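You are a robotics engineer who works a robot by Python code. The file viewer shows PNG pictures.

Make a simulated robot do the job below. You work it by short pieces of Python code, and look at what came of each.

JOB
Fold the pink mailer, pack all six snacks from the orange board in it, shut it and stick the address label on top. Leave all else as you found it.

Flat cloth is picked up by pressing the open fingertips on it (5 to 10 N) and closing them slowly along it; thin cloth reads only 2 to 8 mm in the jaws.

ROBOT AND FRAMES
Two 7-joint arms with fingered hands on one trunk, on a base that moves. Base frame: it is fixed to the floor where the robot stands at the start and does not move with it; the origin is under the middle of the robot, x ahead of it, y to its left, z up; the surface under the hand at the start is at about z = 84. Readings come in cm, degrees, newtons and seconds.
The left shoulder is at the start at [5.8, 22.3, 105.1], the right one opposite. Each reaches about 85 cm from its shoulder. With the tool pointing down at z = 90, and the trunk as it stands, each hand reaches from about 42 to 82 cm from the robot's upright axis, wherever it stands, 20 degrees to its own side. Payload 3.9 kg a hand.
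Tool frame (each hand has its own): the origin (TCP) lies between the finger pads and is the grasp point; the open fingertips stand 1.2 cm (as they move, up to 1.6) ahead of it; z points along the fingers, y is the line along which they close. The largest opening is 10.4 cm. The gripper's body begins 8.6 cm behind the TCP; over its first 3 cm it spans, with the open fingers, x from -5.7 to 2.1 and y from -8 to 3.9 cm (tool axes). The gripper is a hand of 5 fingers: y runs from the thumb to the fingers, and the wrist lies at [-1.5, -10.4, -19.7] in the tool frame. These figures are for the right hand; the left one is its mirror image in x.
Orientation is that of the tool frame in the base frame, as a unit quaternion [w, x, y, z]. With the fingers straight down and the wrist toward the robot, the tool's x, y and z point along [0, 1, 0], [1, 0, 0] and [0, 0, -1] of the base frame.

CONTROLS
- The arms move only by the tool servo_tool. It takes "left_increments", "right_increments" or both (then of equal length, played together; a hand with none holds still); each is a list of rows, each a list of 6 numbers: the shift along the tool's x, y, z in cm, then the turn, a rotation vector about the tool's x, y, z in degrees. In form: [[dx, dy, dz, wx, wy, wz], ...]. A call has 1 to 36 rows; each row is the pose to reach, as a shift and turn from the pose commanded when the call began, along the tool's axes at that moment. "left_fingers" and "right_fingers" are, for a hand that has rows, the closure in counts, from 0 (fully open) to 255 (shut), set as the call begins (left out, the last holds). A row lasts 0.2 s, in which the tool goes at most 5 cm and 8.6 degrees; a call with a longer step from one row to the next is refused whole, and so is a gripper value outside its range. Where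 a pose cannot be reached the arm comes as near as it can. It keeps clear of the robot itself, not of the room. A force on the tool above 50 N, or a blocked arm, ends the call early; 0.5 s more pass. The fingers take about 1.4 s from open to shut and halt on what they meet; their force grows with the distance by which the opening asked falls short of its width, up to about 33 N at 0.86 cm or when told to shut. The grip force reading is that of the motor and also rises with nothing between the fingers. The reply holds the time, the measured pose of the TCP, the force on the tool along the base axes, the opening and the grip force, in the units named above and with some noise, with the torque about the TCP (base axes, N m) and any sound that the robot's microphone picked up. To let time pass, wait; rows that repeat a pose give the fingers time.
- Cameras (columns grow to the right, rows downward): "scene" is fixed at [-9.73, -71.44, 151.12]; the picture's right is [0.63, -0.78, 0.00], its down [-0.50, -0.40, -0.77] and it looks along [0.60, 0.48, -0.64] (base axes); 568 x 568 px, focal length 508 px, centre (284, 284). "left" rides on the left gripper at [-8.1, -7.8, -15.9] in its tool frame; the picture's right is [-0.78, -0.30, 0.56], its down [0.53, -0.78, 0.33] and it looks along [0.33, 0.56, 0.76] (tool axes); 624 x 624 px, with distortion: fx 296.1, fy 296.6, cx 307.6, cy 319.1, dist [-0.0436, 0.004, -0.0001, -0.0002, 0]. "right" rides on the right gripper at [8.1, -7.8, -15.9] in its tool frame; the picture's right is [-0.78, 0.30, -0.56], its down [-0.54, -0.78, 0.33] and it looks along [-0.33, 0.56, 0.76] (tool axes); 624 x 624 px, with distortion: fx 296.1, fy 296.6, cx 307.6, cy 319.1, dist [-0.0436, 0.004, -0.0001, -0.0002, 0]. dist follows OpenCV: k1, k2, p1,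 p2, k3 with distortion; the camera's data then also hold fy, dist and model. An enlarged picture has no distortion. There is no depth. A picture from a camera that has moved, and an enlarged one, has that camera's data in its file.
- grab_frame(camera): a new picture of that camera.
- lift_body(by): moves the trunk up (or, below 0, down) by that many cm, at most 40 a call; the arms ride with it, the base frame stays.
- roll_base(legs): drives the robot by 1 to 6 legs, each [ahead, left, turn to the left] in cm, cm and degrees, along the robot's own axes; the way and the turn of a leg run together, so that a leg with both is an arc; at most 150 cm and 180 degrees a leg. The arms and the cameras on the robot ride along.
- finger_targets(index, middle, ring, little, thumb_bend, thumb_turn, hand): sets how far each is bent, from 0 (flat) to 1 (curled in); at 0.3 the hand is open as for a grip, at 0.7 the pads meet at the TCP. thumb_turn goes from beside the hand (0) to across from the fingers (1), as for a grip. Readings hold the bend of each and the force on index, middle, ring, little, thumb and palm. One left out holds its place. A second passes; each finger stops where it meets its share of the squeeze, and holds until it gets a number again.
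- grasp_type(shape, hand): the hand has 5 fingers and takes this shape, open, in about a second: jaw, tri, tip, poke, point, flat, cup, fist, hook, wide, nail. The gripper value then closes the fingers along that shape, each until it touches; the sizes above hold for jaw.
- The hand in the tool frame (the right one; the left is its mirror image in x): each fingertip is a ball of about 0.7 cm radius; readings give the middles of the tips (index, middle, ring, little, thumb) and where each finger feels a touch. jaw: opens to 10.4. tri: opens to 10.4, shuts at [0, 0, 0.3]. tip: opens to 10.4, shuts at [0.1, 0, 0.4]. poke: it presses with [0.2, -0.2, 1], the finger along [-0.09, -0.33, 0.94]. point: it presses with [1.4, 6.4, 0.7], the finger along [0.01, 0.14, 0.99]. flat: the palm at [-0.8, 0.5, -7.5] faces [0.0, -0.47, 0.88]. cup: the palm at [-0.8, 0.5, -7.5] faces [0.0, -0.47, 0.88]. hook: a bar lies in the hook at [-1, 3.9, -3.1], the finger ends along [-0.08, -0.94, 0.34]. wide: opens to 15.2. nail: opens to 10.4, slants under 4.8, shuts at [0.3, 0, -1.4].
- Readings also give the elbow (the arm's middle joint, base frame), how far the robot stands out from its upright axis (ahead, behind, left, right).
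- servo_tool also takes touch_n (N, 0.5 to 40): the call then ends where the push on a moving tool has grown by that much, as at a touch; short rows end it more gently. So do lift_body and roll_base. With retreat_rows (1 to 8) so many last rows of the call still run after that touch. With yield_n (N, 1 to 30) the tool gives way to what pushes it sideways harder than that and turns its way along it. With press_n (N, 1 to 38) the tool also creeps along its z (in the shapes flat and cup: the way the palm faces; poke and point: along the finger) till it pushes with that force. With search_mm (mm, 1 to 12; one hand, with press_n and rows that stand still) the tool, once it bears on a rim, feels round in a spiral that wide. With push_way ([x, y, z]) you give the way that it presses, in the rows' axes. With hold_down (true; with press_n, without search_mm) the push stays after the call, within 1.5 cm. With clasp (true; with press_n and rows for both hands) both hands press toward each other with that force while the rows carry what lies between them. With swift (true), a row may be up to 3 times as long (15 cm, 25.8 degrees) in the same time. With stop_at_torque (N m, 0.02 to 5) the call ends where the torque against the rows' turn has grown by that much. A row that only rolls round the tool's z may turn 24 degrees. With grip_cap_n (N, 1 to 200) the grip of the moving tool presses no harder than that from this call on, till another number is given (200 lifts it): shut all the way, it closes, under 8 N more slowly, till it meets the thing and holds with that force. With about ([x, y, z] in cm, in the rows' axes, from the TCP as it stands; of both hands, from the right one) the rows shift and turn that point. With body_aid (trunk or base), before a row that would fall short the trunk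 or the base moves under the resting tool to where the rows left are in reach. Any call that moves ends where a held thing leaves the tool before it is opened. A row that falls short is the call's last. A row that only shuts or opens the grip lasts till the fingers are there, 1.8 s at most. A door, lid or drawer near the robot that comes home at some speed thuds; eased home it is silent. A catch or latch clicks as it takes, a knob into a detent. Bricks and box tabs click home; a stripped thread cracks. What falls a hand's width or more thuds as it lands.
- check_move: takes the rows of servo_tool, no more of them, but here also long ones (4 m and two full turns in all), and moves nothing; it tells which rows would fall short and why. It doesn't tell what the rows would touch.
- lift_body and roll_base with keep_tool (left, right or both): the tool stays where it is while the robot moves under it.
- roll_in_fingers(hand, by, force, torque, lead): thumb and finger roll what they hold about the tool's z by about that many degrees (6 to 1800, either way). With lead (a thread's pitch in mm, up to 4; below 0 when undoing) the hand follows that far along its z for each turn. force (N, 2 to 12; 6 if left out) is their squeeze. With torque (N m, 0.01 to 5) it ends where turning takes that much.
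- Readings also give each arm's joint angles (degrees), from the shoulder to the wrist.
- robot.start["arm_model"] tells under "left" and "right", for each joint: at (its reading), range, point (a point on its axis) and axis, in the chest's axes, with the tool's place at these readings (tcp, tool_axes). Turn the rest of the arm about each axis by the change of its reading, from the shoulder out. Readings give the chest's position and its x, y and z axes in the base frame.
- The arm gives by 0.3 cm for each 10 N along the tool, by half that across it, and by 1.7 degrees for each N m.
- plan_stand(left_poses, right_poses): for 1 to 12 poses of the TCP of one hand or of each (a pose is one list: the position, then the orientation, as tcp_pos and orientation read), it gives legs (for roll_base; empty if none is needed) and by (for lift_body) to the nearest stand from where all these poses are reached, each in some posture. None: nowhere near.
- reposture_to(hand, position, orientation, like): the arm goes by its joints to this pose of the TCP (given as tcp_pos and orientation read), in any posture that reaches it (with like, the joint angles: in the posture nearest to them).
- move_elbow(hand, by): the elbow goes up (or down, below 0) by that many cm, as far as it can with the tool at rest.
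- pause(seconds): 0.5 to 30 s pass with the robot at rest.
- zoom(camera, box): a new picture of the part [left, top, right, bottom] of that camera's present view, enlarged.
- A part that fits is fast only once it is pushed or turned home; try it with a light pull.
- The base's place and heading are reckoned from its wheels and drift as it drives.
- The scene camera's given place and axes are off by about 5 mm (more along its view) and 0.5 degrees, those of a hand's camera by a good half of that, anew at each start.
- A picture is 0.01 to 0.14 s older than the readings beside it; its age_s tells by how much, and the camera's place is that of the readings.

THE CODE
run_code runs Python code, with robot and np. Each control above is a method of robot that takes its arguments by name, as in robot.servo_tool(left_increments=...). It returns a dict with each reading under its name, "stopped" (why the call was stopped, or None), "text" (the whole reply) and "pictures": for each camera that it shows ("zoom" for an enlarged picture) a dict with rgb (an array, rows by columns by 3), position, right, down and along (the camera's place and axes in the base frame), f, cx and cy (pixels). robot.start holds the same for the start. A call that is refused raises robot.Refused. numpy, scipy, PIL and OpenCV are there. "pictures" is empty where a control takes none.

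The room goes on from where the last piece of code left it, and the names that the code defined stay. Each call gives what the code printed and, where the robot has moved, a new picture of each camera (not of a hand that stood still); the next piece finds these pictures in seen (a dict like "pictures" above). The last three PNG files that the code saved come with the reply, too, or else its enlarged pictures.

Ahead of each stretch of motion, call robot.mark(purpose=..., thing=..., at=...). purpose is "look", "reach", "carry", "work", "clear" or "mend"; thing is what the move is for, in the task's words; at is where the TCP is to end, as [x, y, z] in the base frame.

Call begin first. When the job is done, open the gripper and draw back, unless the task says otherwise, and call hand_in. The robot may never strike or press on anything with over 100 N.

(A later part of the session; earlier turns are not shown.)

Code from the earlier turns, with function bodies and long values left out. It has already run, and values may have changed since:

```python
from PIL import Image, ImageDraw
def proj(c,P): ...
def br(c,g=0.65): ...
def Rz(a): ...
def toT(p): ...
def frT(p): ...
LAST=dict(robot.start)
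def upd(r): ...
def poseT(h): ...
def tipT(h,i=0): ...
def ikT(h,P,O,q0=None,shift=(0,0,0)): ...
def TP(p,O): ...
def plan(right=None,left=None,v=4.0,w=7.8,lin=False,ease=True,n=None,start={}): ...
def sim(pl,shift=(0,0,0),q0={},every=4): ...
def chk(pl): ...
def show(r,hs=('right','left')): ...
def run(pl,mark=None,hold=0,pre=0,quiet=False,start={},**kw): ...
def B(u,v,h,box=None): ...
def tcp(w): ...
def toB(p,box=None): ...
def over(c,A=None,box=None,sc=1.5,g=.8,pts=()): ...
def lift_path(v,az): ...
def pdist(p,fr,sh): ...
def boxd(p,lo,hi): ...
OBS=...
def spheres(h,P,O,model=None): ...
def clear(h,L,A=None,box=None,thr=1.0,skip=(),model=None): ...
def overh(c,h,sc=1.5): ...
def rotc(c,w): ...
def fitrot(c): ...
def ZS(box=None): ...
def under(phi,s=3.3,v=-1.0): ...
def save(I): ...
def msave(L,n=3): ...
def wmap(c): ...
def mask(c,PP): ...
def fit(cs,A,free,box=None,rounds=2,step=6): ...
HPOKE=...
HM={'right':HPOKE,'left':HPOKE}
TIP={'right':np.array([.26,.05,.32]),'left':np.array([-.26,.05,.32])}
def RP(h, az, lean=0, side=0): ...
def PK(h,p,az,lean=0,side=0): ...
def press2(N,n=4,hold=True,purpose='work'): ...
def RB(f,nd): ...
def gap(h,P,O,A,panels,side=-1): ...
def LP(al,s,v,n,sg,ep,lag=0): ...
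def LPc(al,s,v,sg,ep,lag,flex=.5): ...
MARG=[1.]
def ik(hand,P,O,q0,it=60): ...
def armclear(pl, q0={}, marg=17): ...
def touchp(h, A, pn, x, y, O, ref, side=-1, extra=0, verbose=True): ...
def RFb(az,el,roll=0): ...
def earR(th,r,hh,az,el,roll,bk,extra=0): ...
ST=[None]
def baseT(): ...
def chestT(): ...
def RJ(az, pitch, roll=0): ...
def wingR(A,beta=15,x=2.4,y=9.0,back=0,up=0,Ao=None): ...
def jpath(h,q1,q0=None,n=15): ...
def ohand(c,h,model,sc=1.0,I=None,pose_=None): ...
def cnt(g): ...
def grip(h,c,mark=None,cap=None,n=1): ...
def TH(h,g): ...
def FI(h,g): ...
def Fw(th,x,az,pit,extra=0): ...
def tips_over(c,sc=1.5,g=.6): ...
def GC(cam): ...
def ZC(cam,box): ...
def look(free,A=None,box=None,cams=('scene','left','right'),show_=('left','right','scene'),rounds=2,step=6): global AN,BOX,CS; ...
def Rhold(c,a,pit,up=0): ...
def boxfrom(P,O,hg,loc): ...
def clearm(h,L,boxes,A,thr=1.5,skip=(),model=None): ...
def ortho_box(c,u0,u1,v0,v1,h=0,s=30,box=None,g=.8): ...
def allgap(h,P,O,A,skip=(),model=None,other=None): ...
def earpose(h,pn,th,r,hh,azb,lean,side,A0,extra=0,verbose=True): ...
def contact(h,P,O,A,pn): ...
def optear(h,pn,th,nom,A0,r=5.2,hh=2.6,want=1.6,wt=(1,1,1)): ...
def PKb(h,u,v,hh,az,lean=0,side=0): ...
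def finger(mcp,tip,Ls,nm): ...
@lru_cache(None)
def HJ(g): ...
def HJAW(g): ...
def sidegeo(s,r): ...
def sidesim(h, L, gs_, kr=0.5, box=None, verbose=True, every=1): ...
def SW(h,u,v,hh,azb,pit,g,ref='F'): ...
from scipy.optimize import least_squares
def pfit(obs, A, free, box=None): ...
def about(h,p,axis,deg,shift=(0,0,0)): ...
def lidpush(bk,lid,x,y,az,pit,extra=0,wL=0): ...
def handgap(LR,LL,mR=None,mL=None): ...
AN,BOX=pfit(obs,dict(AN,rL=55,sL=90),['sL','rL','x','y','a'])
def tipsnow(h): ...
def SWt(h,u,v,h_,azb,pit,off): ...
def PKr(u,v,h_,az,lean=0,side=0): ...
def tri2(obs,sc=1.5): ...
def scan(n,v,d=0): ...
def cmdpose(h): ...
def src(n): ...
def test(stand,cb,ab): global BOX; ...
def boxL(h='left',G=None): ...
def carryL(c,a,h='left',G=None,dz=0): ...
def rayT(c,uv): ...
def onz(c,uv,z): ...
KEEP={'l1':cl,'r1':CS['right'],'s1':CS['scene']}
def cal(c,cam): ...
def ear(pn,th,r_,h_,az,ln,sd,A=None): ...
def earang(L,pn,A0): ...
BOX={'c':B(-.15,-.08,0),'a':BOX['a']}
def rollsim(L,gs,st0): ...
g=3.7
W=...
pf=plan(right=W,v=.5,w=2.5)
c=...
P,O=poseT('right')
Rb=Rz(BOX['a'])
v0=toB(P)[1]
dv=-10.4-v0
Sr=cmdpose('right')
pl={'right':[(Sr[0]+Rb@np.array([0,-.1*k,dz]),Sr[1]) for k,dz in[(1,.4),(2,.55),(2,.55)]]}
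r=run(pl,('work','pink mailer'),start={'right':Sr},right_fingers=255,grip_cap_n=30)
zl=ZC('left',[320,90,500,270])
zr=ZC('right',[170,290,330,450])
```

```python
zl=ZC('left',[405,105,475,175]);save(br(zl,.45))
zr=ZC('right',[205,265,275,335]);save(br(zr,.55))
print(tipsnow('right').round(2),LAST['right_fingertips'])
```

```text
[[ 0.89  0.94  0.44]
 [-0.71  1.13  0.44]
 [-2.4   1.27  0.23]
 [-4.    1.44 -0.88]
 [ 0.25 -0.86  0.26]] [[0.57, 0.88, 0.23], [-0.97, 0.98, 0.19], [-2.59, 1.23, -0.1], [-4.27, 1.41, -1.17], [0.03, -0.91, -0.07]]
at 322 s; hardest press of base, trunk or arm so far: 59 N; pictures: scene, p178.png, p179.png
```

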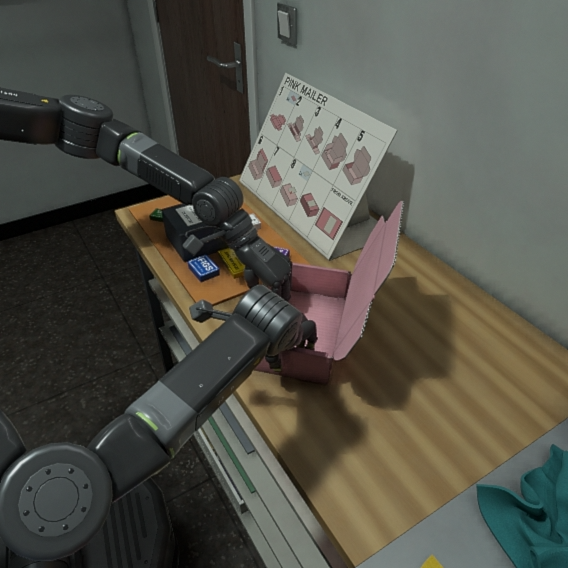

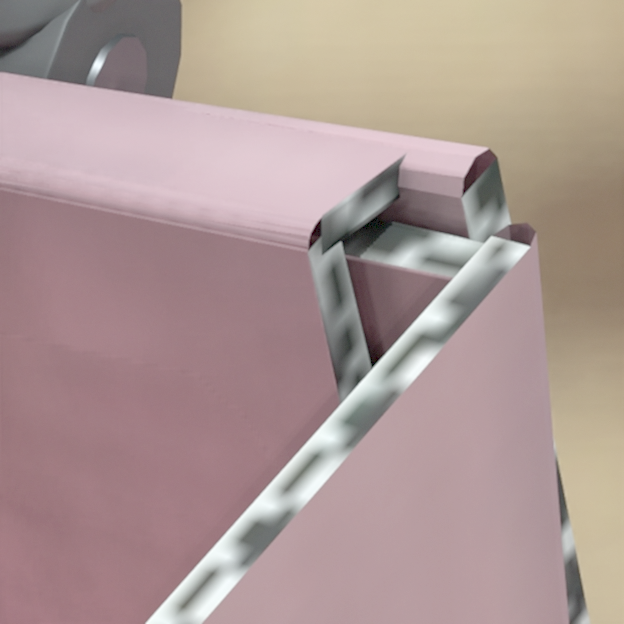

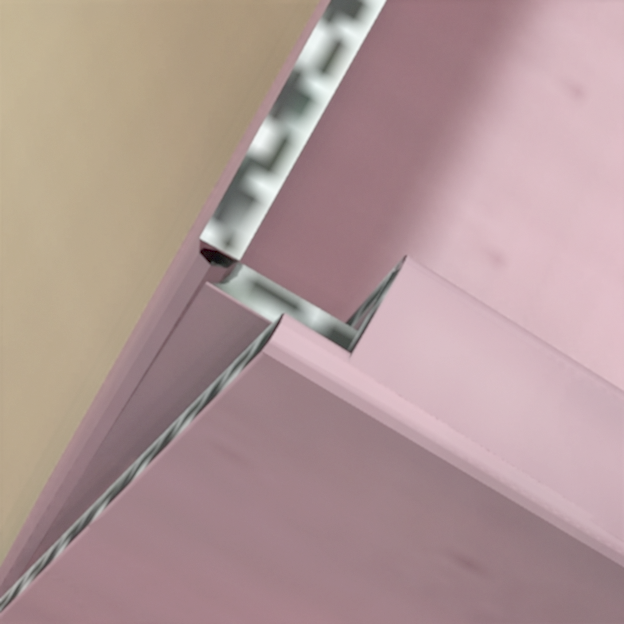

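```python
pin,e1=tri2([(zl,(322,221)),(zr,(405,256))],1);pout,e2=tri2([(zl,(404,155)),(zr,(350,358))],1)
print(toB(pin).round(2),toB(pout).round(2),e1,e2)
HM['right']=HJAW(.5)
Sl=cmdpose('left');Pl,Ol=poseT('left');print(toB(Sl[0]).round(2),toB(Pl).round(2),TIP['left'])
tipl=toB(pin)+np.array([1.3,-.1,0])
mid=PKb('left',-8.5,-2.5,11,-6,20)
W=[TP(Pl+np.array([0,0,4]),Ol),TP(B(-7.6,2.6,9),RJ(BOX['a']-13,80)),TP(*tcp(mid))]
pl=plan(left=W,start={'left':Sl},v=3.6);chk(pl)
clear('left',pl['left'],AN,BOX,1.0,model=HJAW(2.8));handgap([poseT('right')],pl['left'],None,HJAW(2.8))
W2=[PKb('left',-7,-8,9.6,-5,26),PKb('left',tipl[0],tipl[1],tipl[2]+.9,-4,29)]
pl2=plan(left=W2,start={'left':pl['left'][-1]},v=2.5)
clear('left',pl2['left'],AN,BOX,1.0,model=HPOKE);handgap([poseT('right')],pl2['left'],None,HPOKE);sim({'left':pl['left']+pl2['left']})
```

```text
[ -6.64 -10.59   6.73] [ -6.59 -11.19   6.54] 0.05 0.03
[-7.43  2.83  0.42] [-7.13  3.06  1.33] [-0.26  0.05  0.32]
9 rows: every row is in reach
left clear<1: {'ttip/F': (0.7, 1)}
hand-hand gap (5.8, 'imcp', 'itip', 8)
left clear<1: {'tip/rR': (0.3, 5), 'tip/sR': (0.4, 5), 'tip/eFR': (0.5, 5), 'thumb/F': (0.9, 5)}
hand-hand gap (2.4, 'palm', 'knuck', 5)
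left 0 [ 67.  16. -90.  67.  71. -38.   1.] err 0.0 elbow [ 30.  28. 114.] wrist [ 45.   2. 106.]
left 4 [ 64.  28. -84.  90.  45. -30.  27.] err 0.0 elbow [ 29.  35. 113.] wrist [ 40.   7. 109.]
left 8 [ 39.  27. -64.  97.  11. -20.  40.] err 0.0 elbow [ 22.  36. 104.] wrist [ 34.   8. 104.]
left 12 [ 25.  13. -55.  92.  -7. -14.  37.] err 0.0 elbow [15. 29. 97.] wrist [29.  2. 99.]
left 14 [ 22.   8. -52.  88. -11. -10.  36.] err 0.0 elbow [13. 27. 96.] wrist [29.  1. 97.]
at 322 s; hardest press of base, trunk or arm so far: 59 N; pictures: scene
```

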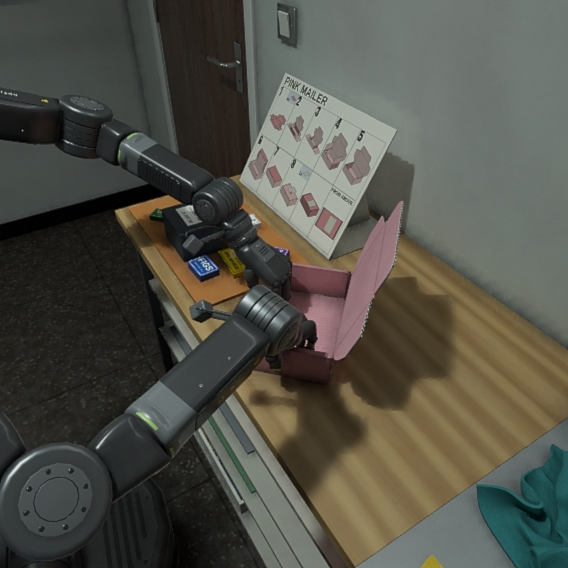

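```python
Sr=cmdpose('right');Pr,Or=poseT('right')
pl=plan(left=W,right=[TP(Sr[0]+np.array([0,0,0]),Sr[1])],start={'left':Sl,'right':Sr},v=3.4)
r=run(pl,('reach','pink mailer','left'),start={'left':Sl,'right':Sr},left_fingers=cnt(2.8),right_fingers=255,grip_cap_n=13)
r=upd(robot.grasp_type(shape='poke',hand='left'));show(r,('left',));HM['left']=HPOKE
print([toB(tipT('right',i)).round(2) for i in range(5)],Rb.T@toT(r['right_force']))
cl=GC('left');save(over(cl,AN,BOX,1.5))
zr=ZC('right',[205,265,275,335]);save(br(zr,.55))
uv=proj(cl,frT(pin));zl=ZC('left',[int(uv[0]-45),int(uv[1]-45),int(uv[0]+45),int(uv[1]+45)]);save(br(zl,.55))
```

```text
t 323.9 stopped: None []
right tcpT [ 42.87 -21.54  87.  ] indexT [ 43.21 -20.59  86.74] F_T [1.42 0.8  7.7 ] ff [5.8, 3.0, 0.4, 0.4, 8.8, 0.0] gap 1.1 
   q [40.6, 36.2, -46.6, 83.8, 66.0, -59.2, -24.7] elbowT [  7.18 -39.13 106.65]
left tcpT [ 43.82 -10.27  95.36] indexT [ 44.3  -12.13  96.37] F_T [-0.06 -0.44 -1.2 ] ff [0.0, 0.1, 0.0, 0.0, 0.0, 0.1] gap 2.88 
   q [39.6, 27.2, -63.6, 97.4, 14.7, -19.9, 36.5] elbowT [ 21.69  35.57 103.54]
  | right_touch: [[0.49, 0.53, 0.28], [-1.16, 0.49, 0.2], [-2.75, 0.46, -0.13], [-4.2, 0.53, -1.26], [0.0, -0.52, 0.19]]
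  | left joints allow a turn about the tool's z of: [300.0, -60.0]
  | right joints allow a turn about the tool's z of: [120.0, -90.0]
  | hardest press of base, trunk or arm so far: 59 N
  | stops so far: 2
t 325.5 stopped: None []
left tcpT [ 43.82 -10.29  95.35] indexT [ 44.05 -10.97  95.33] F_T [0.38 0.13 0.2 ] ff [0.0, 0.0, 0.0, 0.0, 0.1, 0.0] gap 0.0 
   q [39.6, 27.2, -63.6, 97.4, 14.8, -19.9, 36.4] elbowT [ 21.69  35.57 103.54]
  | right_touch: [[0.68, 0.52, 0.24], [-1.17, 0.46, 0.15], -, -, [0.0, -0.55, 0.25]]
  | hardest press of base, trunk or arm so far: 59 N
  | stops so far: 2
[array([-1.45, -9.52,  2.55]), array([ 0.15, -9.39,  2.62]), array([ 1.79, -9.32,  2.96]), array([ 3.37, -9.43,  4.01]), array([ -0.91, -11.43,   2.66])] [2.05 0.97 5.  ]
at 325 s; hardest press of base, trunk or arm so far: 59 N; pictures: scene, right, left, p180.png, p181.png, p182.png
```

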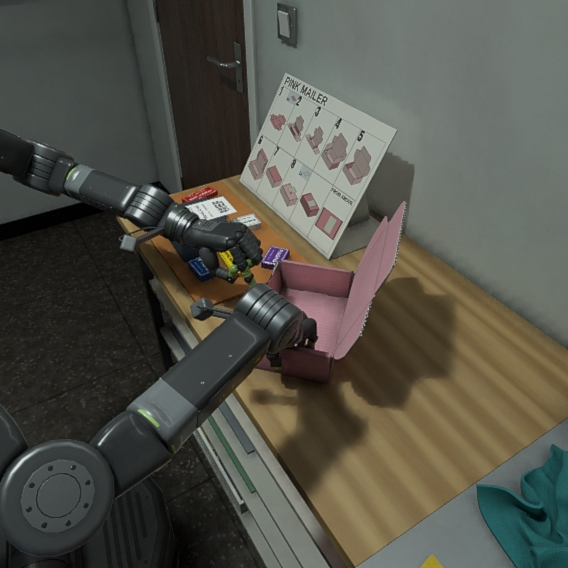

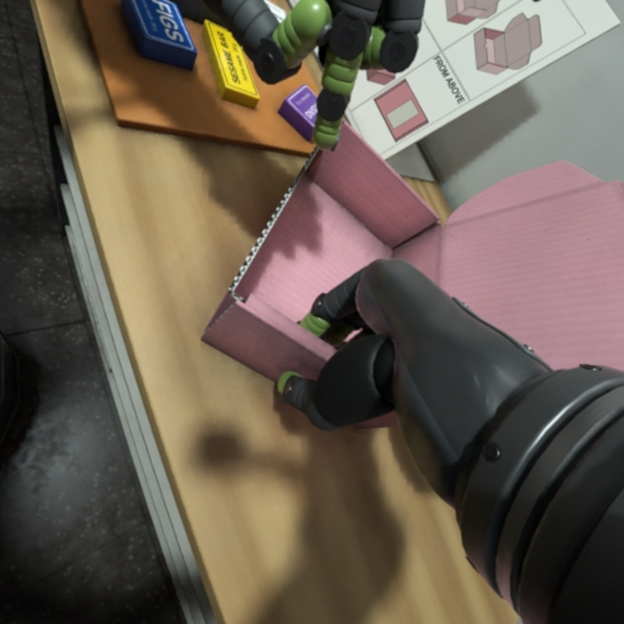

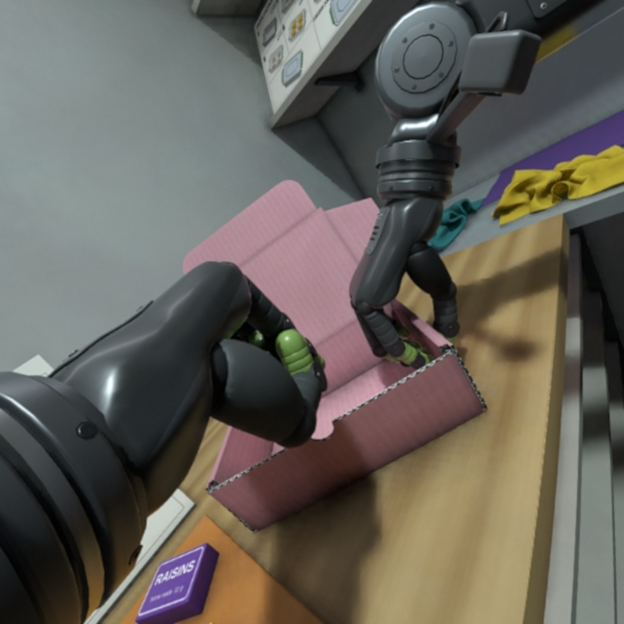

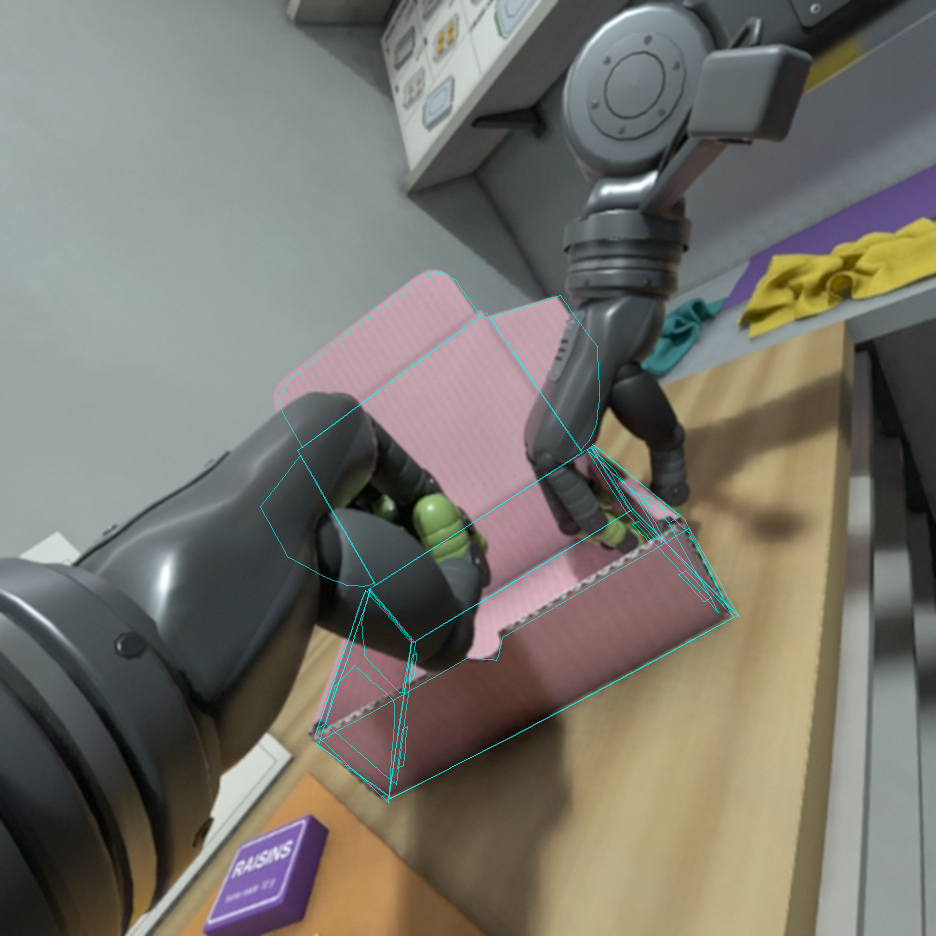

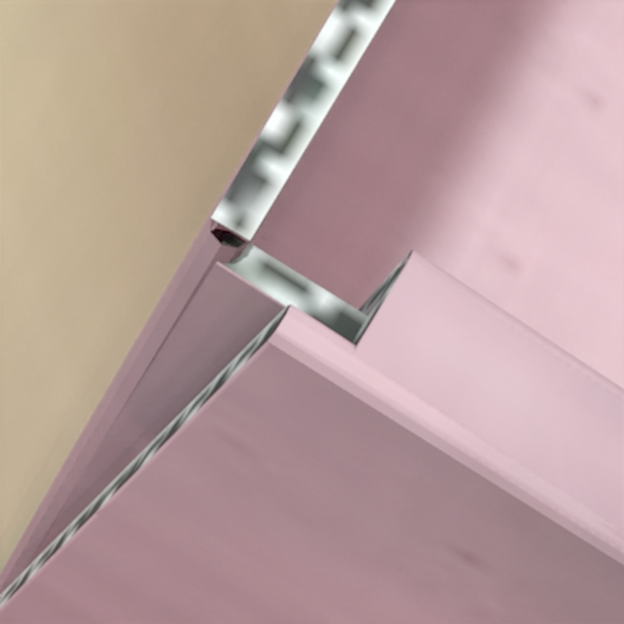

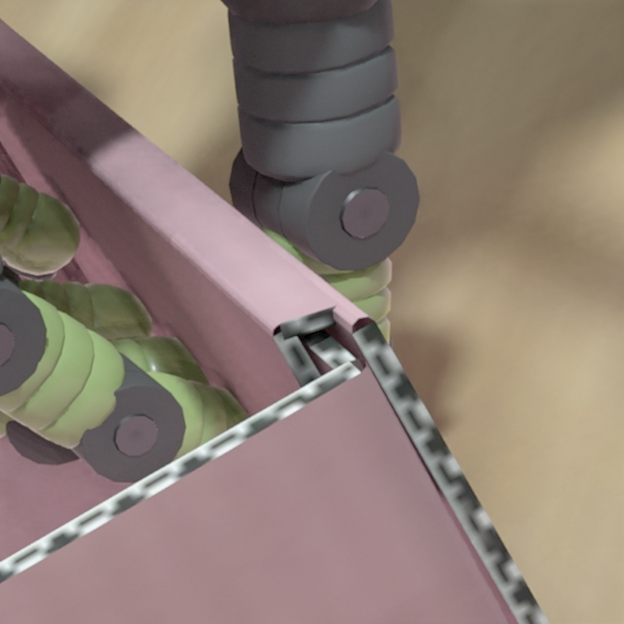

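```python
pin,e1=tri2([(zl,(281,323)),(zr,(411,250))],1);pout,e2=tri2([(zl,(335,307)),(zr,(355,348))],1)
print(toB(pin).round(2),toB(pout).round(2),e1,e2)
BOX={'c':BOX['c']+Rb@np.array([0,toB(pin)[1]+10.59,0]),'a':BOX['a']}
KEEP['r2']=GC('right');KEEP['l2']=cl
tipl=toB(pin)+np.array([1.25,-.16,0]);print(tipl)
W2=[PKb('left',-6.8,-8,9.4,-5,26),PKb('left',tipl[0],tipl[1],tipl[2]+.95,-4,29)]
pl=plan(left=W2,v=2.3);handgap([poseT('right')],pl['left'],None,HPOKE)
r=run(pl,('reach','pink mailer'),grip_cap_n=200)
print('left tip',toB(tipT('left')).round(2),LAST['left_fingertips'][0])
zl=ZC('left',[274,310,374,410]);save(br(zl,.55))
zr=ZC('right',[200,240,320,360]);save(br(zr,.55))
```

```text
[ -6.65 -10.24   6.83] [ -6.61 -10.81   6.62] 0.05 0.02
[ -5.4  -10.75   6.83]
hand-hand gap (2.4, 'palm', 'knuck', 5)
t 327.3 stopped: None []
left tcpT [ 39.78 -17.77  92.07] indexT [ 39.76 -18.11  91.92] F_T [ 0.41  0.04 -0.3 ] ff [0.0, 0.0, 0.1, 0.1, 0.0, 0.1] gap 0.0 
   q [21.2, 8.6, -51.4, 88.5, -7.3, -11.1, 31.4] elbowT [13.3  26.87 96.36]
  | right_touch: [[0.62, 0.55, 0.31], [-1.11, 0.51, 0.15], -, -, [-0.03, -0.5, 0.19]]
  | left joints allow a turn about the tool's z of: [190.0, -20.0]
  | hardest press of base, trunk or arm so far: 59 N
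  | stops so far: 2
left tip [ -5.52 -10.78   7.77] [-0.21, 0.06, 0.31]
at 327 s; hardest press of base, trunk or arm so far: 59 N; pictures: scene, left, p183.png, p184.png
```

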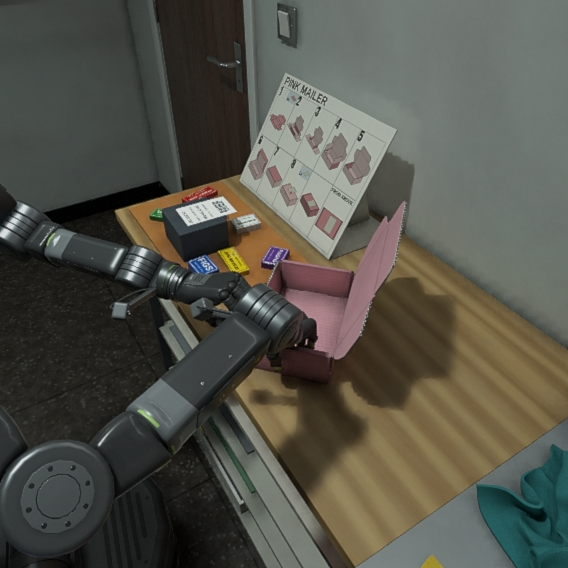

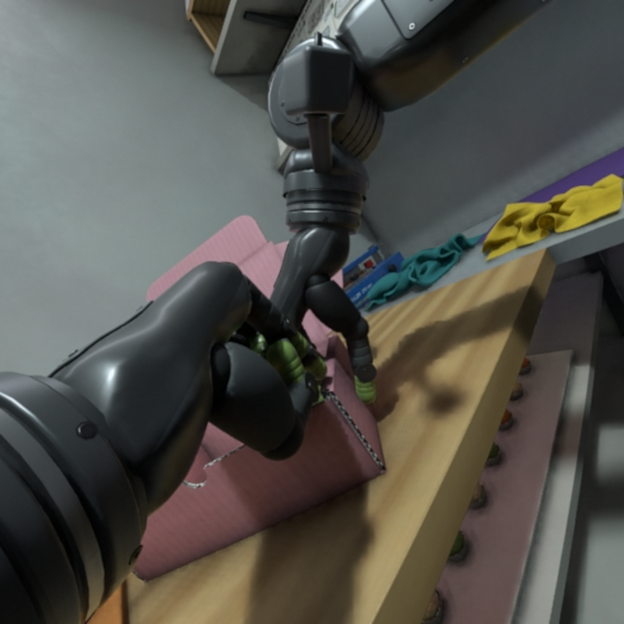

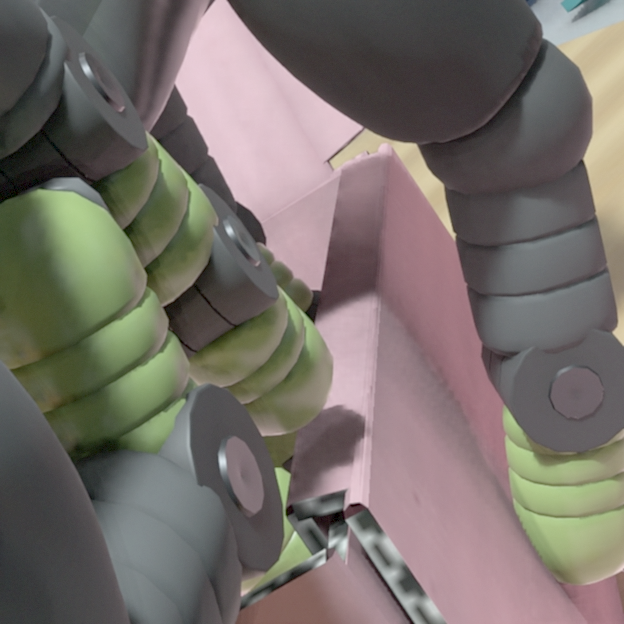

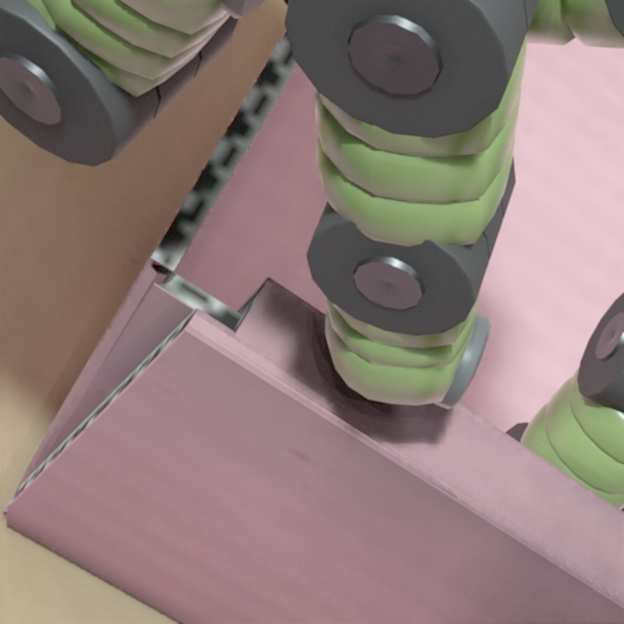

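```python
P,O=poseT('left')
st=[(0,-.04,-.25),(0,-.04,-.55),(0,-.02,-.85),(0,0,-1.15),(0,.03,-1.45),(0,.06,-1.7),(0,.09,-1.95),(0,.12,-2.2)]
pl={'left':[(P+Rb@np.array(s),O) for s in st]}
r=run(pl,('work','pink mailer'),touch_n=30)
print('left tip',toB(tipT('left')).round(2),LAST['left_fingertips'][0],Rb.T@toT(r['left_force']),'right F',Rb.T@toT(r['right_force']))
zl=ZC('left',[274,300,374,400]);save(br(zl,.55))
zr=ZC('right',[200,240,320,360]);save(br(zr,.55))
```

```text
t 329.4 stopped: None [('heard', 'click, click')]
left tcpT [ 39.64 -17.7   91.28] indexT [ 39.84 -18.28  91.45] F_T [-3.24  1.11 16.7 ] ff [15.8, 0.0, 0.0, 0.0, 0.0, 0.0] gap 0.0 
   q [20.2, 8.1, -50.6, 86.0, -7.8, -7.0, 31.1] elbowT [12.92 26.94 95.94]
  | left_touch: [[-0.06, 0.18, 0.64], -, -, -, -]
  | right_touch: [[0.63, 0.46, 0.33], [-1.07, 0.49, 0.15], [-2.79, 0.48, -0.13], [-4.23, 0.55, -1.23], [-0.01, -0.34, 0.22]]
  | left joints allow a turn about the tool's z of: [290.0, -20.0]
  | heard: click, click
  | hardest press of base, trunk or arm so far: 59 N
  | stops so far: 2
left tip [ -5.35 -10.83   7.3 ] [-0.17, 0.5, 0.35] [-3.   -1.64 16.7 ] right F [3.19 2.33 4.4 ]
at 329 s; hardest press of base, trunk or arm so far: 59 N; pictures: scene, left, p185.png, p186.png
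```

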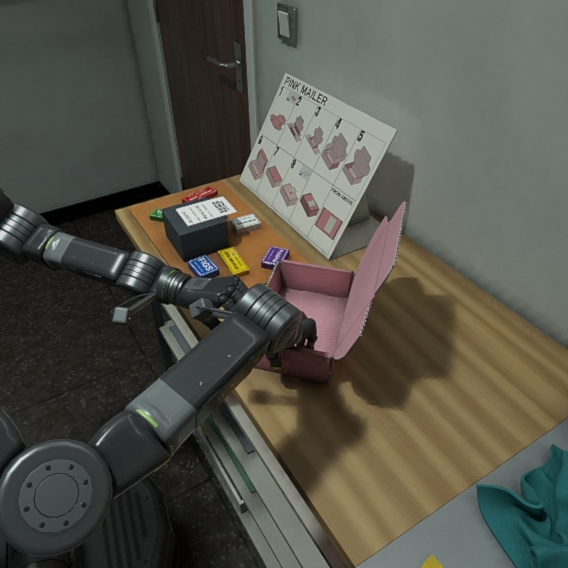

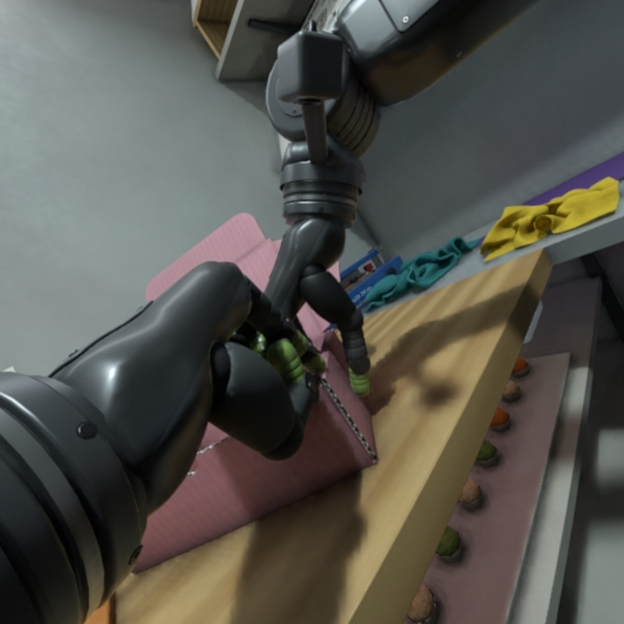

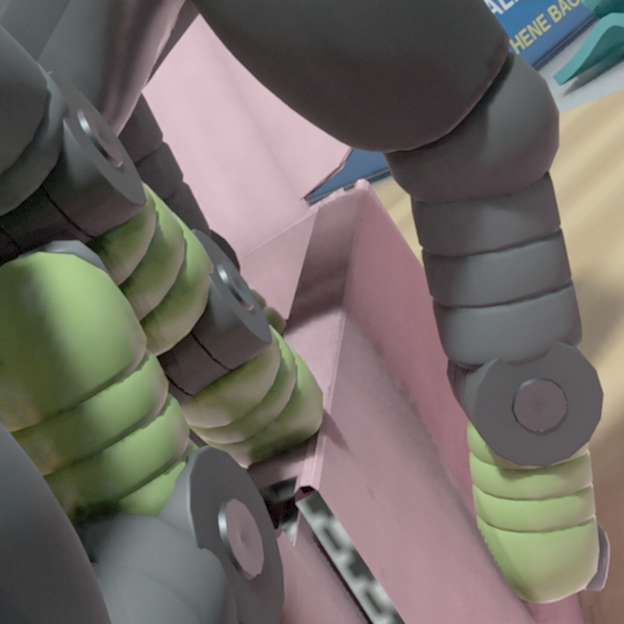

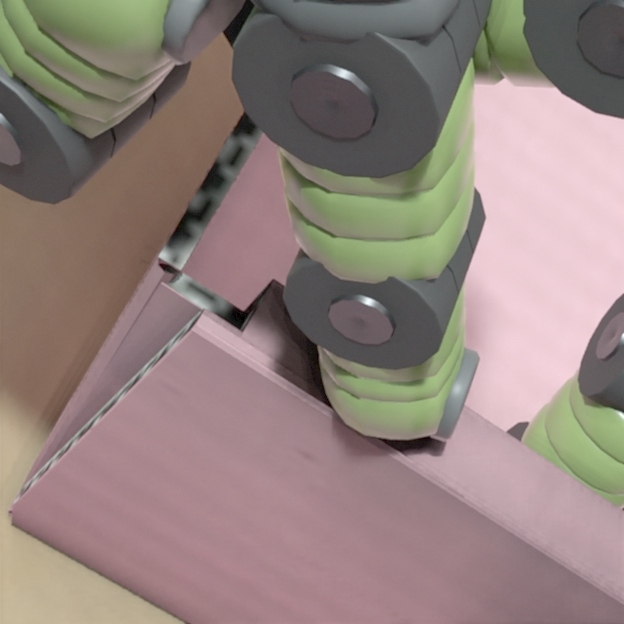

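```python
za=ZC('scene',[180,205,300,325]);save(br(za,.8))
zb=ZC('scene',[135,160,255,280]);save(br(zb,.8))
zc=ZC('scene',[235,65,405,265]);save(br(zc,.9))
KEEP.update(za=za,zb=zb)
```

```text
at 329 s; hardest press of base, trunk or arm so far: 59 N; pictures: p187.png, p188.png, p189.png
```

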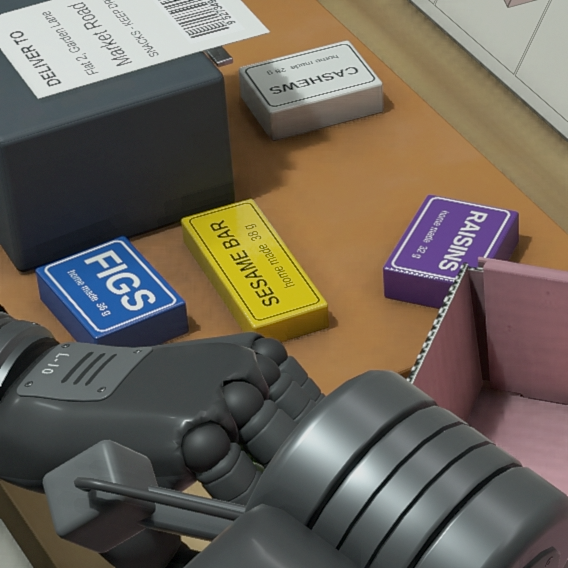

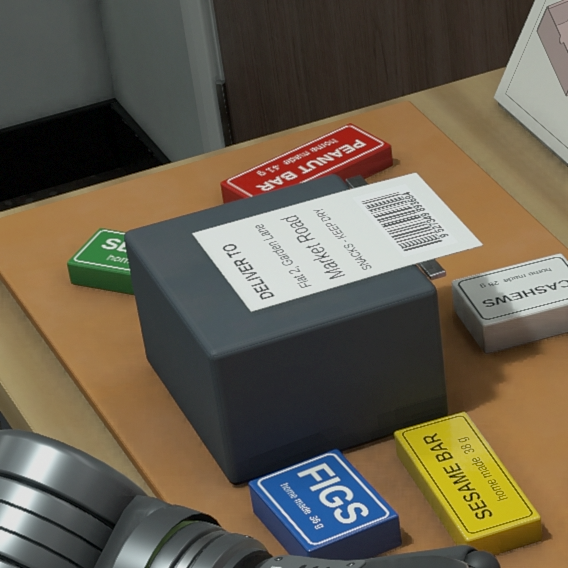

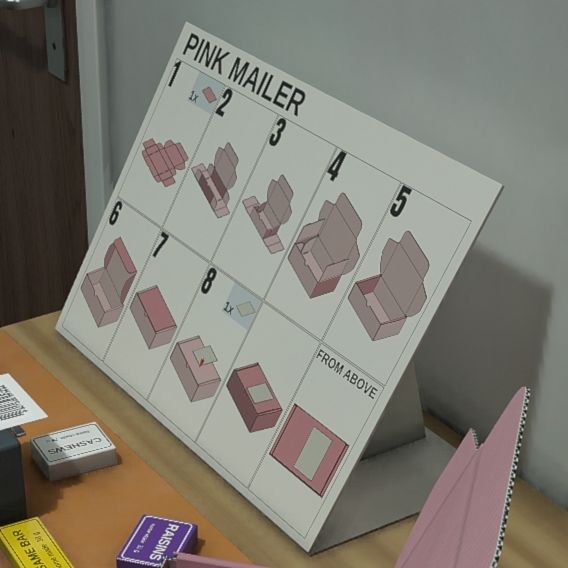

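```python
ZB=84.7
def cub(x,z0=ZB):
    cx,cy,an,L,W,H=x;R=Rz(an);c=np.array([cx,cy,0])
    top=[c+R@np.array([a*L/2,b*W/2,0])+[0,0,z0+H] for a,b in[(1,1),(1,-1),(-1,-1),(-1,1)]]
    return np.array(top+[p-[0,0,H] for p in top])
def cfit(obs,x0,z0=ZB,prior=None,verbose=True):
    # obs: (camera,(px,py),'t' or 'b'); each point goes to the nearest corner of its kind
    x=np.array(x0,float)
    for it in range(3):
        C=cub(x,z0);idx=[]
        for c,uv,k in obs:
            off=0 if k=='t' else 4;idx.append(off+int(np.argmin(np.linalg.norm(proj(c,frT(C[off:off+4]))-np.array(uv),axis=1))))
        def f(x):
            C=cub(x,z0);r=[(proj(c,frT(C[i]))-np.array(uv))*np.linalg.norm(frT(C[i])-c['position'])/c['f'] for (c,uv,k),i in zip(obs,idx)]
            return np.r_[np.concatenate(r),(x-np.array(x0))*(np.array(prior) if prior is not None else 1e-3)]
        s=least_squares(f,x);x=s.x
    if verbose:print(x.round(2),'res %.2f'%np.abs(s.fun).max())
    return x
def guess(c,pts,H=1.7):
    P=np.array([onz(c,p,ZB+H) for p in pts]);e1=P[1]-P[0];e2=P[2]-P[1];ce=(P[0]+P[2])/2
    if np.linalg.norm(e1)<np.linalg.norm(e2):e1,e2=e2,e1
    return [ce[0],ce[1],(np.degrees(np.arctan2(e1[1],e1[0]))+90)%180-90,np.linalg.norm(e1),np.linalg.norm(e2),H]
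SN={}
def sn(name,c,top,bot):
    print(name,end=' ');SN[name]=cfit([(c,p,'t') for p in top]+[(c,p,'b') for p in bot],guess(c,top))
sn('sesame',za,[(182,218),(251,199),(327,303),(255,330)],[(328,329)])
sn('figs',za,[(36,269),(122,237),(186,303),(98,340)],[(188,333),(40,298)])
sn('raisins',za,[(384,267),(430,195),(519,212)],[(385,298),(519,240)])
sn('cashews',za,[(240,68),(349,41),(383,83),(271,112)],[(272,139),(384,110)])
sn('peanut',zb,[(221,181),(349,124),(392,145)],[(392,167)])
print('green',[onz(zb,p,86.3).round(1) for p in[(67,262),(101,229),(130,268)]],onz(zb,(72,284),84.7).round(1))
print('dispenser bottom',[onz(zb,p,84.7).round(1) for p in[(148,360),(233,485),(447,425)]])
for H in(92.5,93,93.5,94):print(H,[onz(zb,p,H).round(1) for p in[(124,234),(213,358),(437,292),(340,175)]])
def drawsn(c,names=None,g=.8,sc=1.5):
    I=br(c,g);I=I.resize((int(I.size[0]*sc),int(I.size[1]*sc)),Image.BICUBIC);D=ImageDraw.Draw(I,'RGBA')
    for n in names or SN:
        C=cub(SN[n][:6],SN[n][6] if len(SN[n])>6 else ZB)
        if (frT(C[0])-c['position'])@np.array(c['along'])<3:continue
        uv=proj(c,frT(C))*sc
        if np.abs(uv).max()>3000:continue
        for a,b in[(0,1),(1,2),(2,3),(3,0),(0,4),(1,5),(2,6),(3,7)]:D.line([tuple(uv[a]),tuple(uv[b])],fill=(0,255,255,200))
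    return I
save(drawsn(KEEP['r2']));save(drawsn(KEEP['l1']));save(drawsn(robot.start['pictures']['left']))
```

```text
sesame [49.53  8.38 84.76  8.93  3.41  1.34] res 0.10
figs [ 43.2    9.77 -87.34   6.02   4.28   1.62] res 0.04
raisins [57.69  4.57 39.2   5.86  4.34  1.65] res 0.04
cashews [58.74 20.01 -6.93  5.88  4.33  1.57] res 0.04
peanut [54.9  37.51 13.37  8.64  3.6   1.31] res 0.08
green [array([40.5, 34.6, 86.3]), array([43. , 36.7, 86.3]), array([42.9, 32.4, 86.3])] [40.6 35.1 84.7]
dispenser bottom [array([41.3, 26.5, 84.7]), array([40.9, 15. , 84.7]), array([51.2, 13.9, 84.7])]
92.5 [array([41.1, 25.5, 92.5]), array([40.6, 13.8, 92.5]), array([51.1, 13.2, 92.5]), array([51.8, 24.9, 92.5])]
93 [array([40.9, 24.7, 93. ]), array([40.4, 13.1, 93. ]), array([50.8, 12.5, 93. ]), array([51.5, 24.1, 93. ])]
93.5 [array([40.6, 23.8, 93.5]), array([40.2, 12.4, 93.5]), array([50.5, 11.8, 93.5]), array([51.2, 23.3, 93.5])]
94 [array([40.4, 23. , 94. ]), array([40. , 11.6, 94. ]), array([50.2, 11.1, 94. ]), array([50.9, 22.5, 94. ])]
at 329 s; hardest press of base, trunk or arm so far: 59 N; pictures: p190.png, p191.png, p192.png
```

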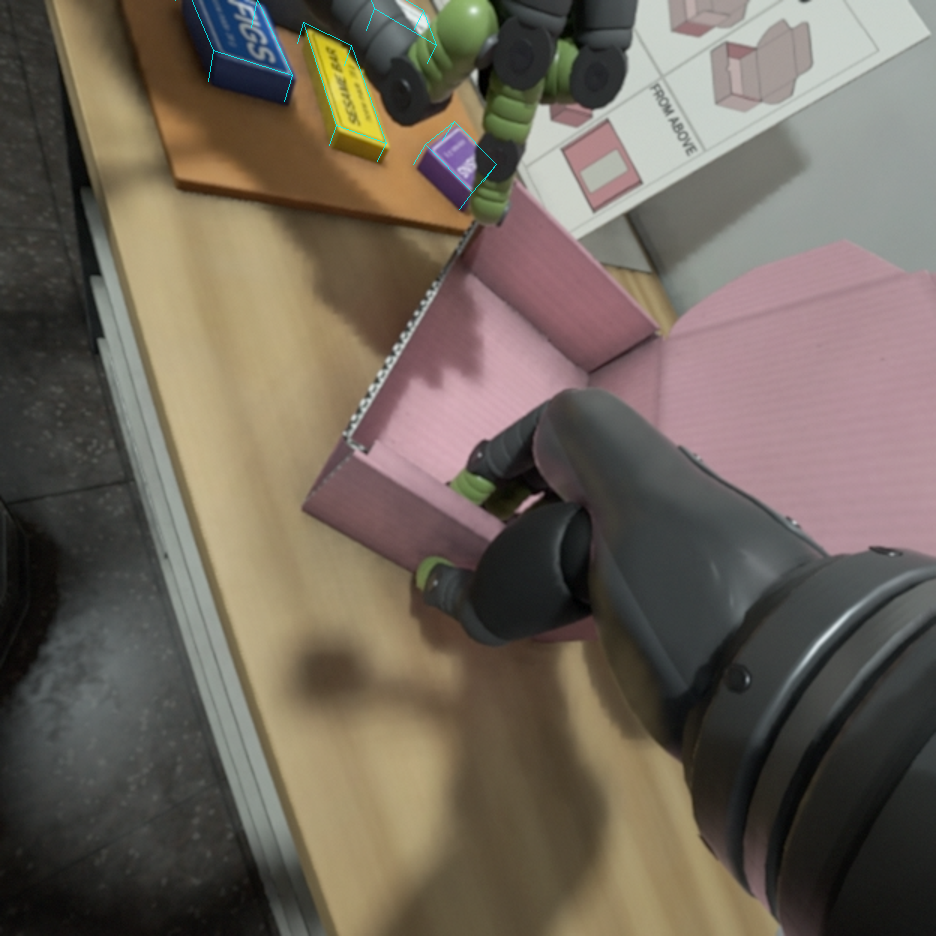

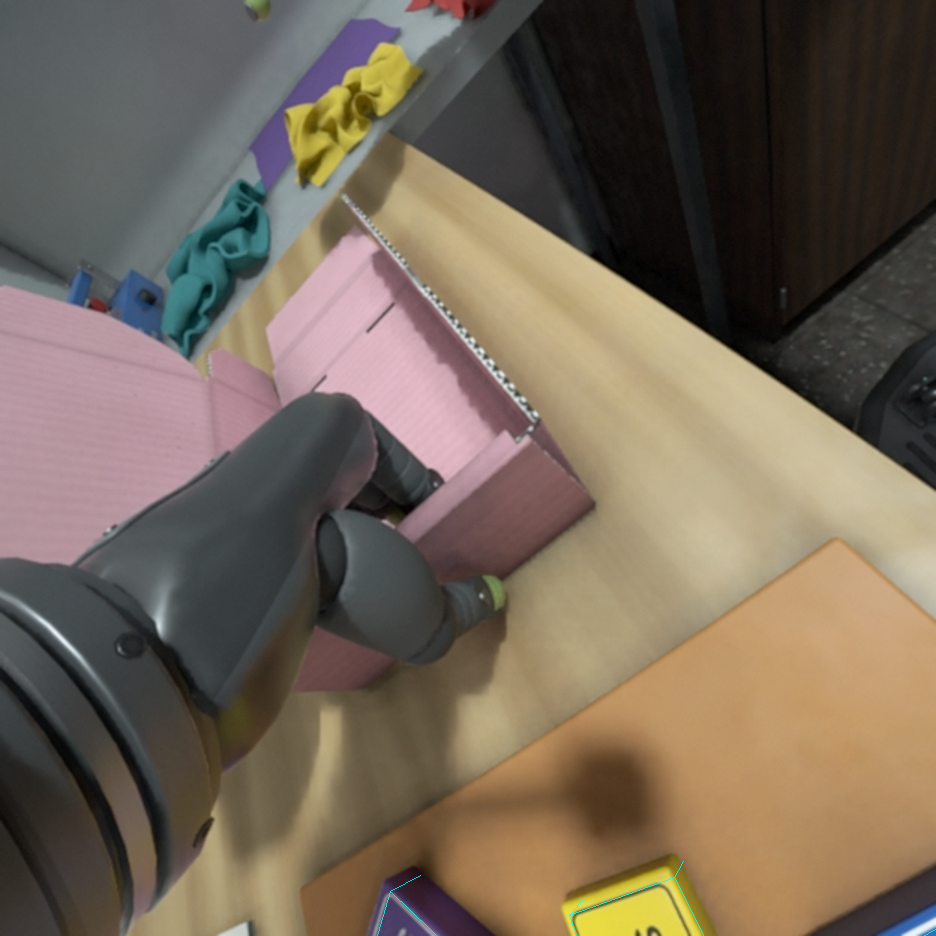

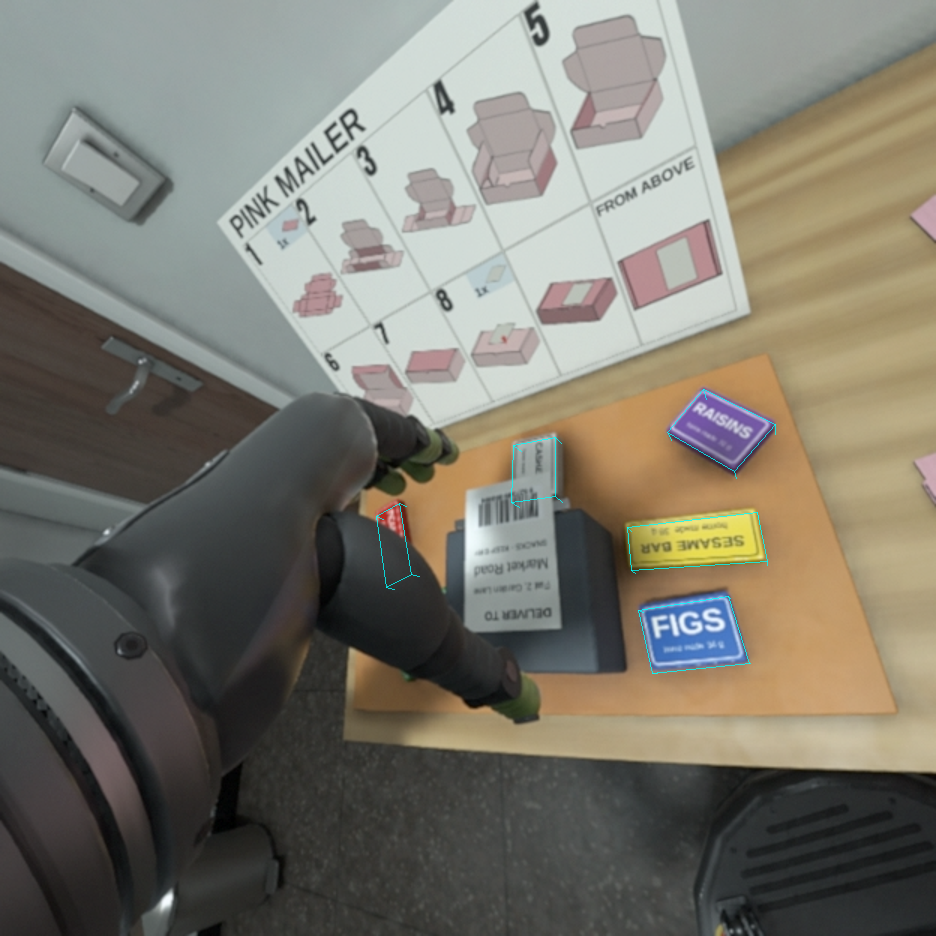

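```python
OBS['disp']=([40.8,14,84],[51.8,26.4,92.2]);OBS['board']=([37.9,-.6,84],[64.3,44.5,84.7])
SN['green']=np.array([44.2,33,-48,7.5,3.6,1.5])
for H in(91.8,92.3):print('label',H,[onz(zb,p,H).round(1) for p in[(192,234),(247,311),(483,245),(416,173)]])
def pickw(n,az,off=0,dz=0):
    x=SN[n];O=RJ(az,90);return TP(np.array([x[0],x[1],ZB+1.35+dz])+O[:,0]*off,O)
def reach(stand,cb,ab):
    global BOX
    B0=BOX;ST[0]=stand;BOX={'c':np.array([cb[0],cb[1],84.15]),'a':ab};MARG[0]=8;q=[60,5,-80,60,40,-60,40];s=''
    for nm,w in [('rais',pickw('raisins',-51)),('cash',pickw('cashews',-97,.3)),('figs',pickw('figs',3,-1.8)),('ses',pickw('sesame',-5,-1)),('pea',pickw('peanut',-77)),('green',pickw('green',42)),
                 ('dropR',TP(B(-.3,-6.4,1.4),RJ(ab,90))),('dropRhi',TP(B(-.3,-6.4,9),RJ(ab,90))),('dropL',TP(B(-.3,4.2,1.4),RJ(ab,90)))]:
        q2,e,el,wr=ikT('left',*tcp(w),q);s+=' %s q4=%.0f e%.1f;'%(nm,q2[3],e)
    print(stand,cb,ab,s);ST[0]=None;BOX=B0;MARG[0]=1.
reach(None,(50,-15),-20);reach(None,(48,-15),-30)
reach((0,5,-10,0),(50,-15),-20);reach((-1,6,-15,0),(50,-15),-20);reach((-3.5,4.4,-10,-9),(50,-15),-20)
print(LAST['trunk travel left (down, up)'])
```

```text
label 91.8 [array([44.1, 24.9, 91.8]), array([43.7, 17.4, 91.8]), array([55.2, 16.6, 91.8]), array([55.4, 24.2, 91.8])]
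label 92.3 [array([43.8, 24.1, 92.3]), array([43.4, 16.7, 92.3]), array([54.8, 15.9, 92.3]), array([55.1, 23.4, 92.3])]
None (50, -15) -20  rais q4=55 e0.0; cash q4=18 e2.0; figs q4=103 e0.0; ses q4=90 e0.0; pea q4=29 e0.0; green q4=106 e0.0; dropR q4=41 e0.2; dropRhi q4=51 e0.0; dropL q4=58 e0.0;
None (48, -15) -30  rais q4=55 e0.0; cash q4=18 e2.0; figs q4=103 e0.0; ses q4=90 e0.0; pea q4=29 e0.0; green q4=106 e0.0; dropR q4=53 e0.0; dropRhi q4=63 e0.0; dropL q4=62 e0.0;
(0, 5, -10, 0) (50, -15) -20  rais q4=72 e0.0; cash q4=40 e0.0; figs q4=111 e0.0; ses q4=100 e0.0; pea q4=57 e0.0; green q4=116 e0.0; dropR q4=53 e0.0; dropRhi q4=63 e0.0; dropL q4=71 e0.0;
(-1, 6, -15, 0) (50, -15) -20  rais q4=74 e0.0; cash q4=45 e0.0; figs q4=112 e0.0; ses q4=102 e0.0; pea q4=60 e0.0; green q4=118 e0.0; dropR q4=54 e0.0; dropRhi q4=64 e0.0; dropL q4=72 e0.0;
(-3.5, 4.4, -10, -9) (50, -15) -20  rais q4=71 e0.0; cash q4=32 e0.0; figs q4=114 e0.0; ses q4=102 e0.0; pea q4=53 e0.0; green q4=118 e0.0; dropR q4=58 e0.0; dropRhi q4=62 e0.0; dropL q4=73 e0.0;
[-37.6, 1.6]
at 329 s; hardest press of base, trunk or arm so far: 59 N; pictures: none, as the robot has not moved
```

```python
AN.update(rR=180,sR=90,eBR=90,eFR=90)
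Sr=cmdpose('right');Sl=cmdpose('left');Pr,Or=poseT('right');Pl,Ol=poseT('left')
GR=(toB(Pr),Rz(BOX['a']).T@Or);print(GR[0],(Sr[0]-Pr).round(2))
tb={'c':np.array([49,-16,84.15]),'a':-22}
tgt=TP(B(*GR[0],tb)+np.array([0,0,.1]),Rz(-22-BOX['a']+9)@Or)
WL=[TP(Pl+np.array([0,0,2.2]),Ol),TP(B(-8,-5,13),RJ(-48,48)),TP(B(-1,4,25,tb),RJ(-26,66))]
pL=plan(left=WL,start={'left':Sl},v=4)
nL=len(pL['left'])
pR=plan(right=[tgt],start={'right':(Pr+np.array([0,0,.1]),Or)},n=nL-2)
pl={'left':pL['left'],'right':[(Pr,Or),(Pr+np.array([0,0,.1]),Or)]+pR['right']}
chk(pl);armclear(pl);handgap(pl['right'],pl['left'],HJAW(.5),HPOKE)
boxes=[{'c':BOX['c']*(1-f)+tb['c']*f,'a':BOX['a']*(1-f)+tb['a']*f} for f in np.r_[0,0,np.linspace(0,1,nL-2)]]
clearm('left',pl['left'],boxes,AN,2,model=HPOKE);clear('left',pl['left'][-1:],AN,tb,4,model=HJAW(10.4))
```

```text
[ -0.93 -10.82   2.84] [-0.35 -0.03 -0.35]
8 rows: every row is in reach
left arm gap (8.6, 'table', 0, np.float64(1.0)) elbow z [96, 97, 97, 99, 100, 102, 104, 105] q [ 49.  -0. -44.  96.   2. -78.  35.] err 0.0
right arm gap (13.5, 'cabinet', 0, np.float64(0.0)) elbow z [106, 106, 106, 107, 108, 108, 109, 109] q [ 53.  29. -48.  55.  88. -77. -78.] err 0.0
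hand-hand gap (2.6, 'palm', 'knuck', 0)
left {'tip/sR': (0.7, 0), 'tip/rR': (0.7, 0), 'tip/eFR': (0.8, 0), 'thumb/F': (1.3, 0), 'thumb/eFR': (1.4, 0), 'thumb/sR': (1.7, 0), 'tip/F': (1.9, 0)}
left clear<4: {}
at 329 s; hardest press of base, trunk or arm so far: 59 N; pictures: scene
```

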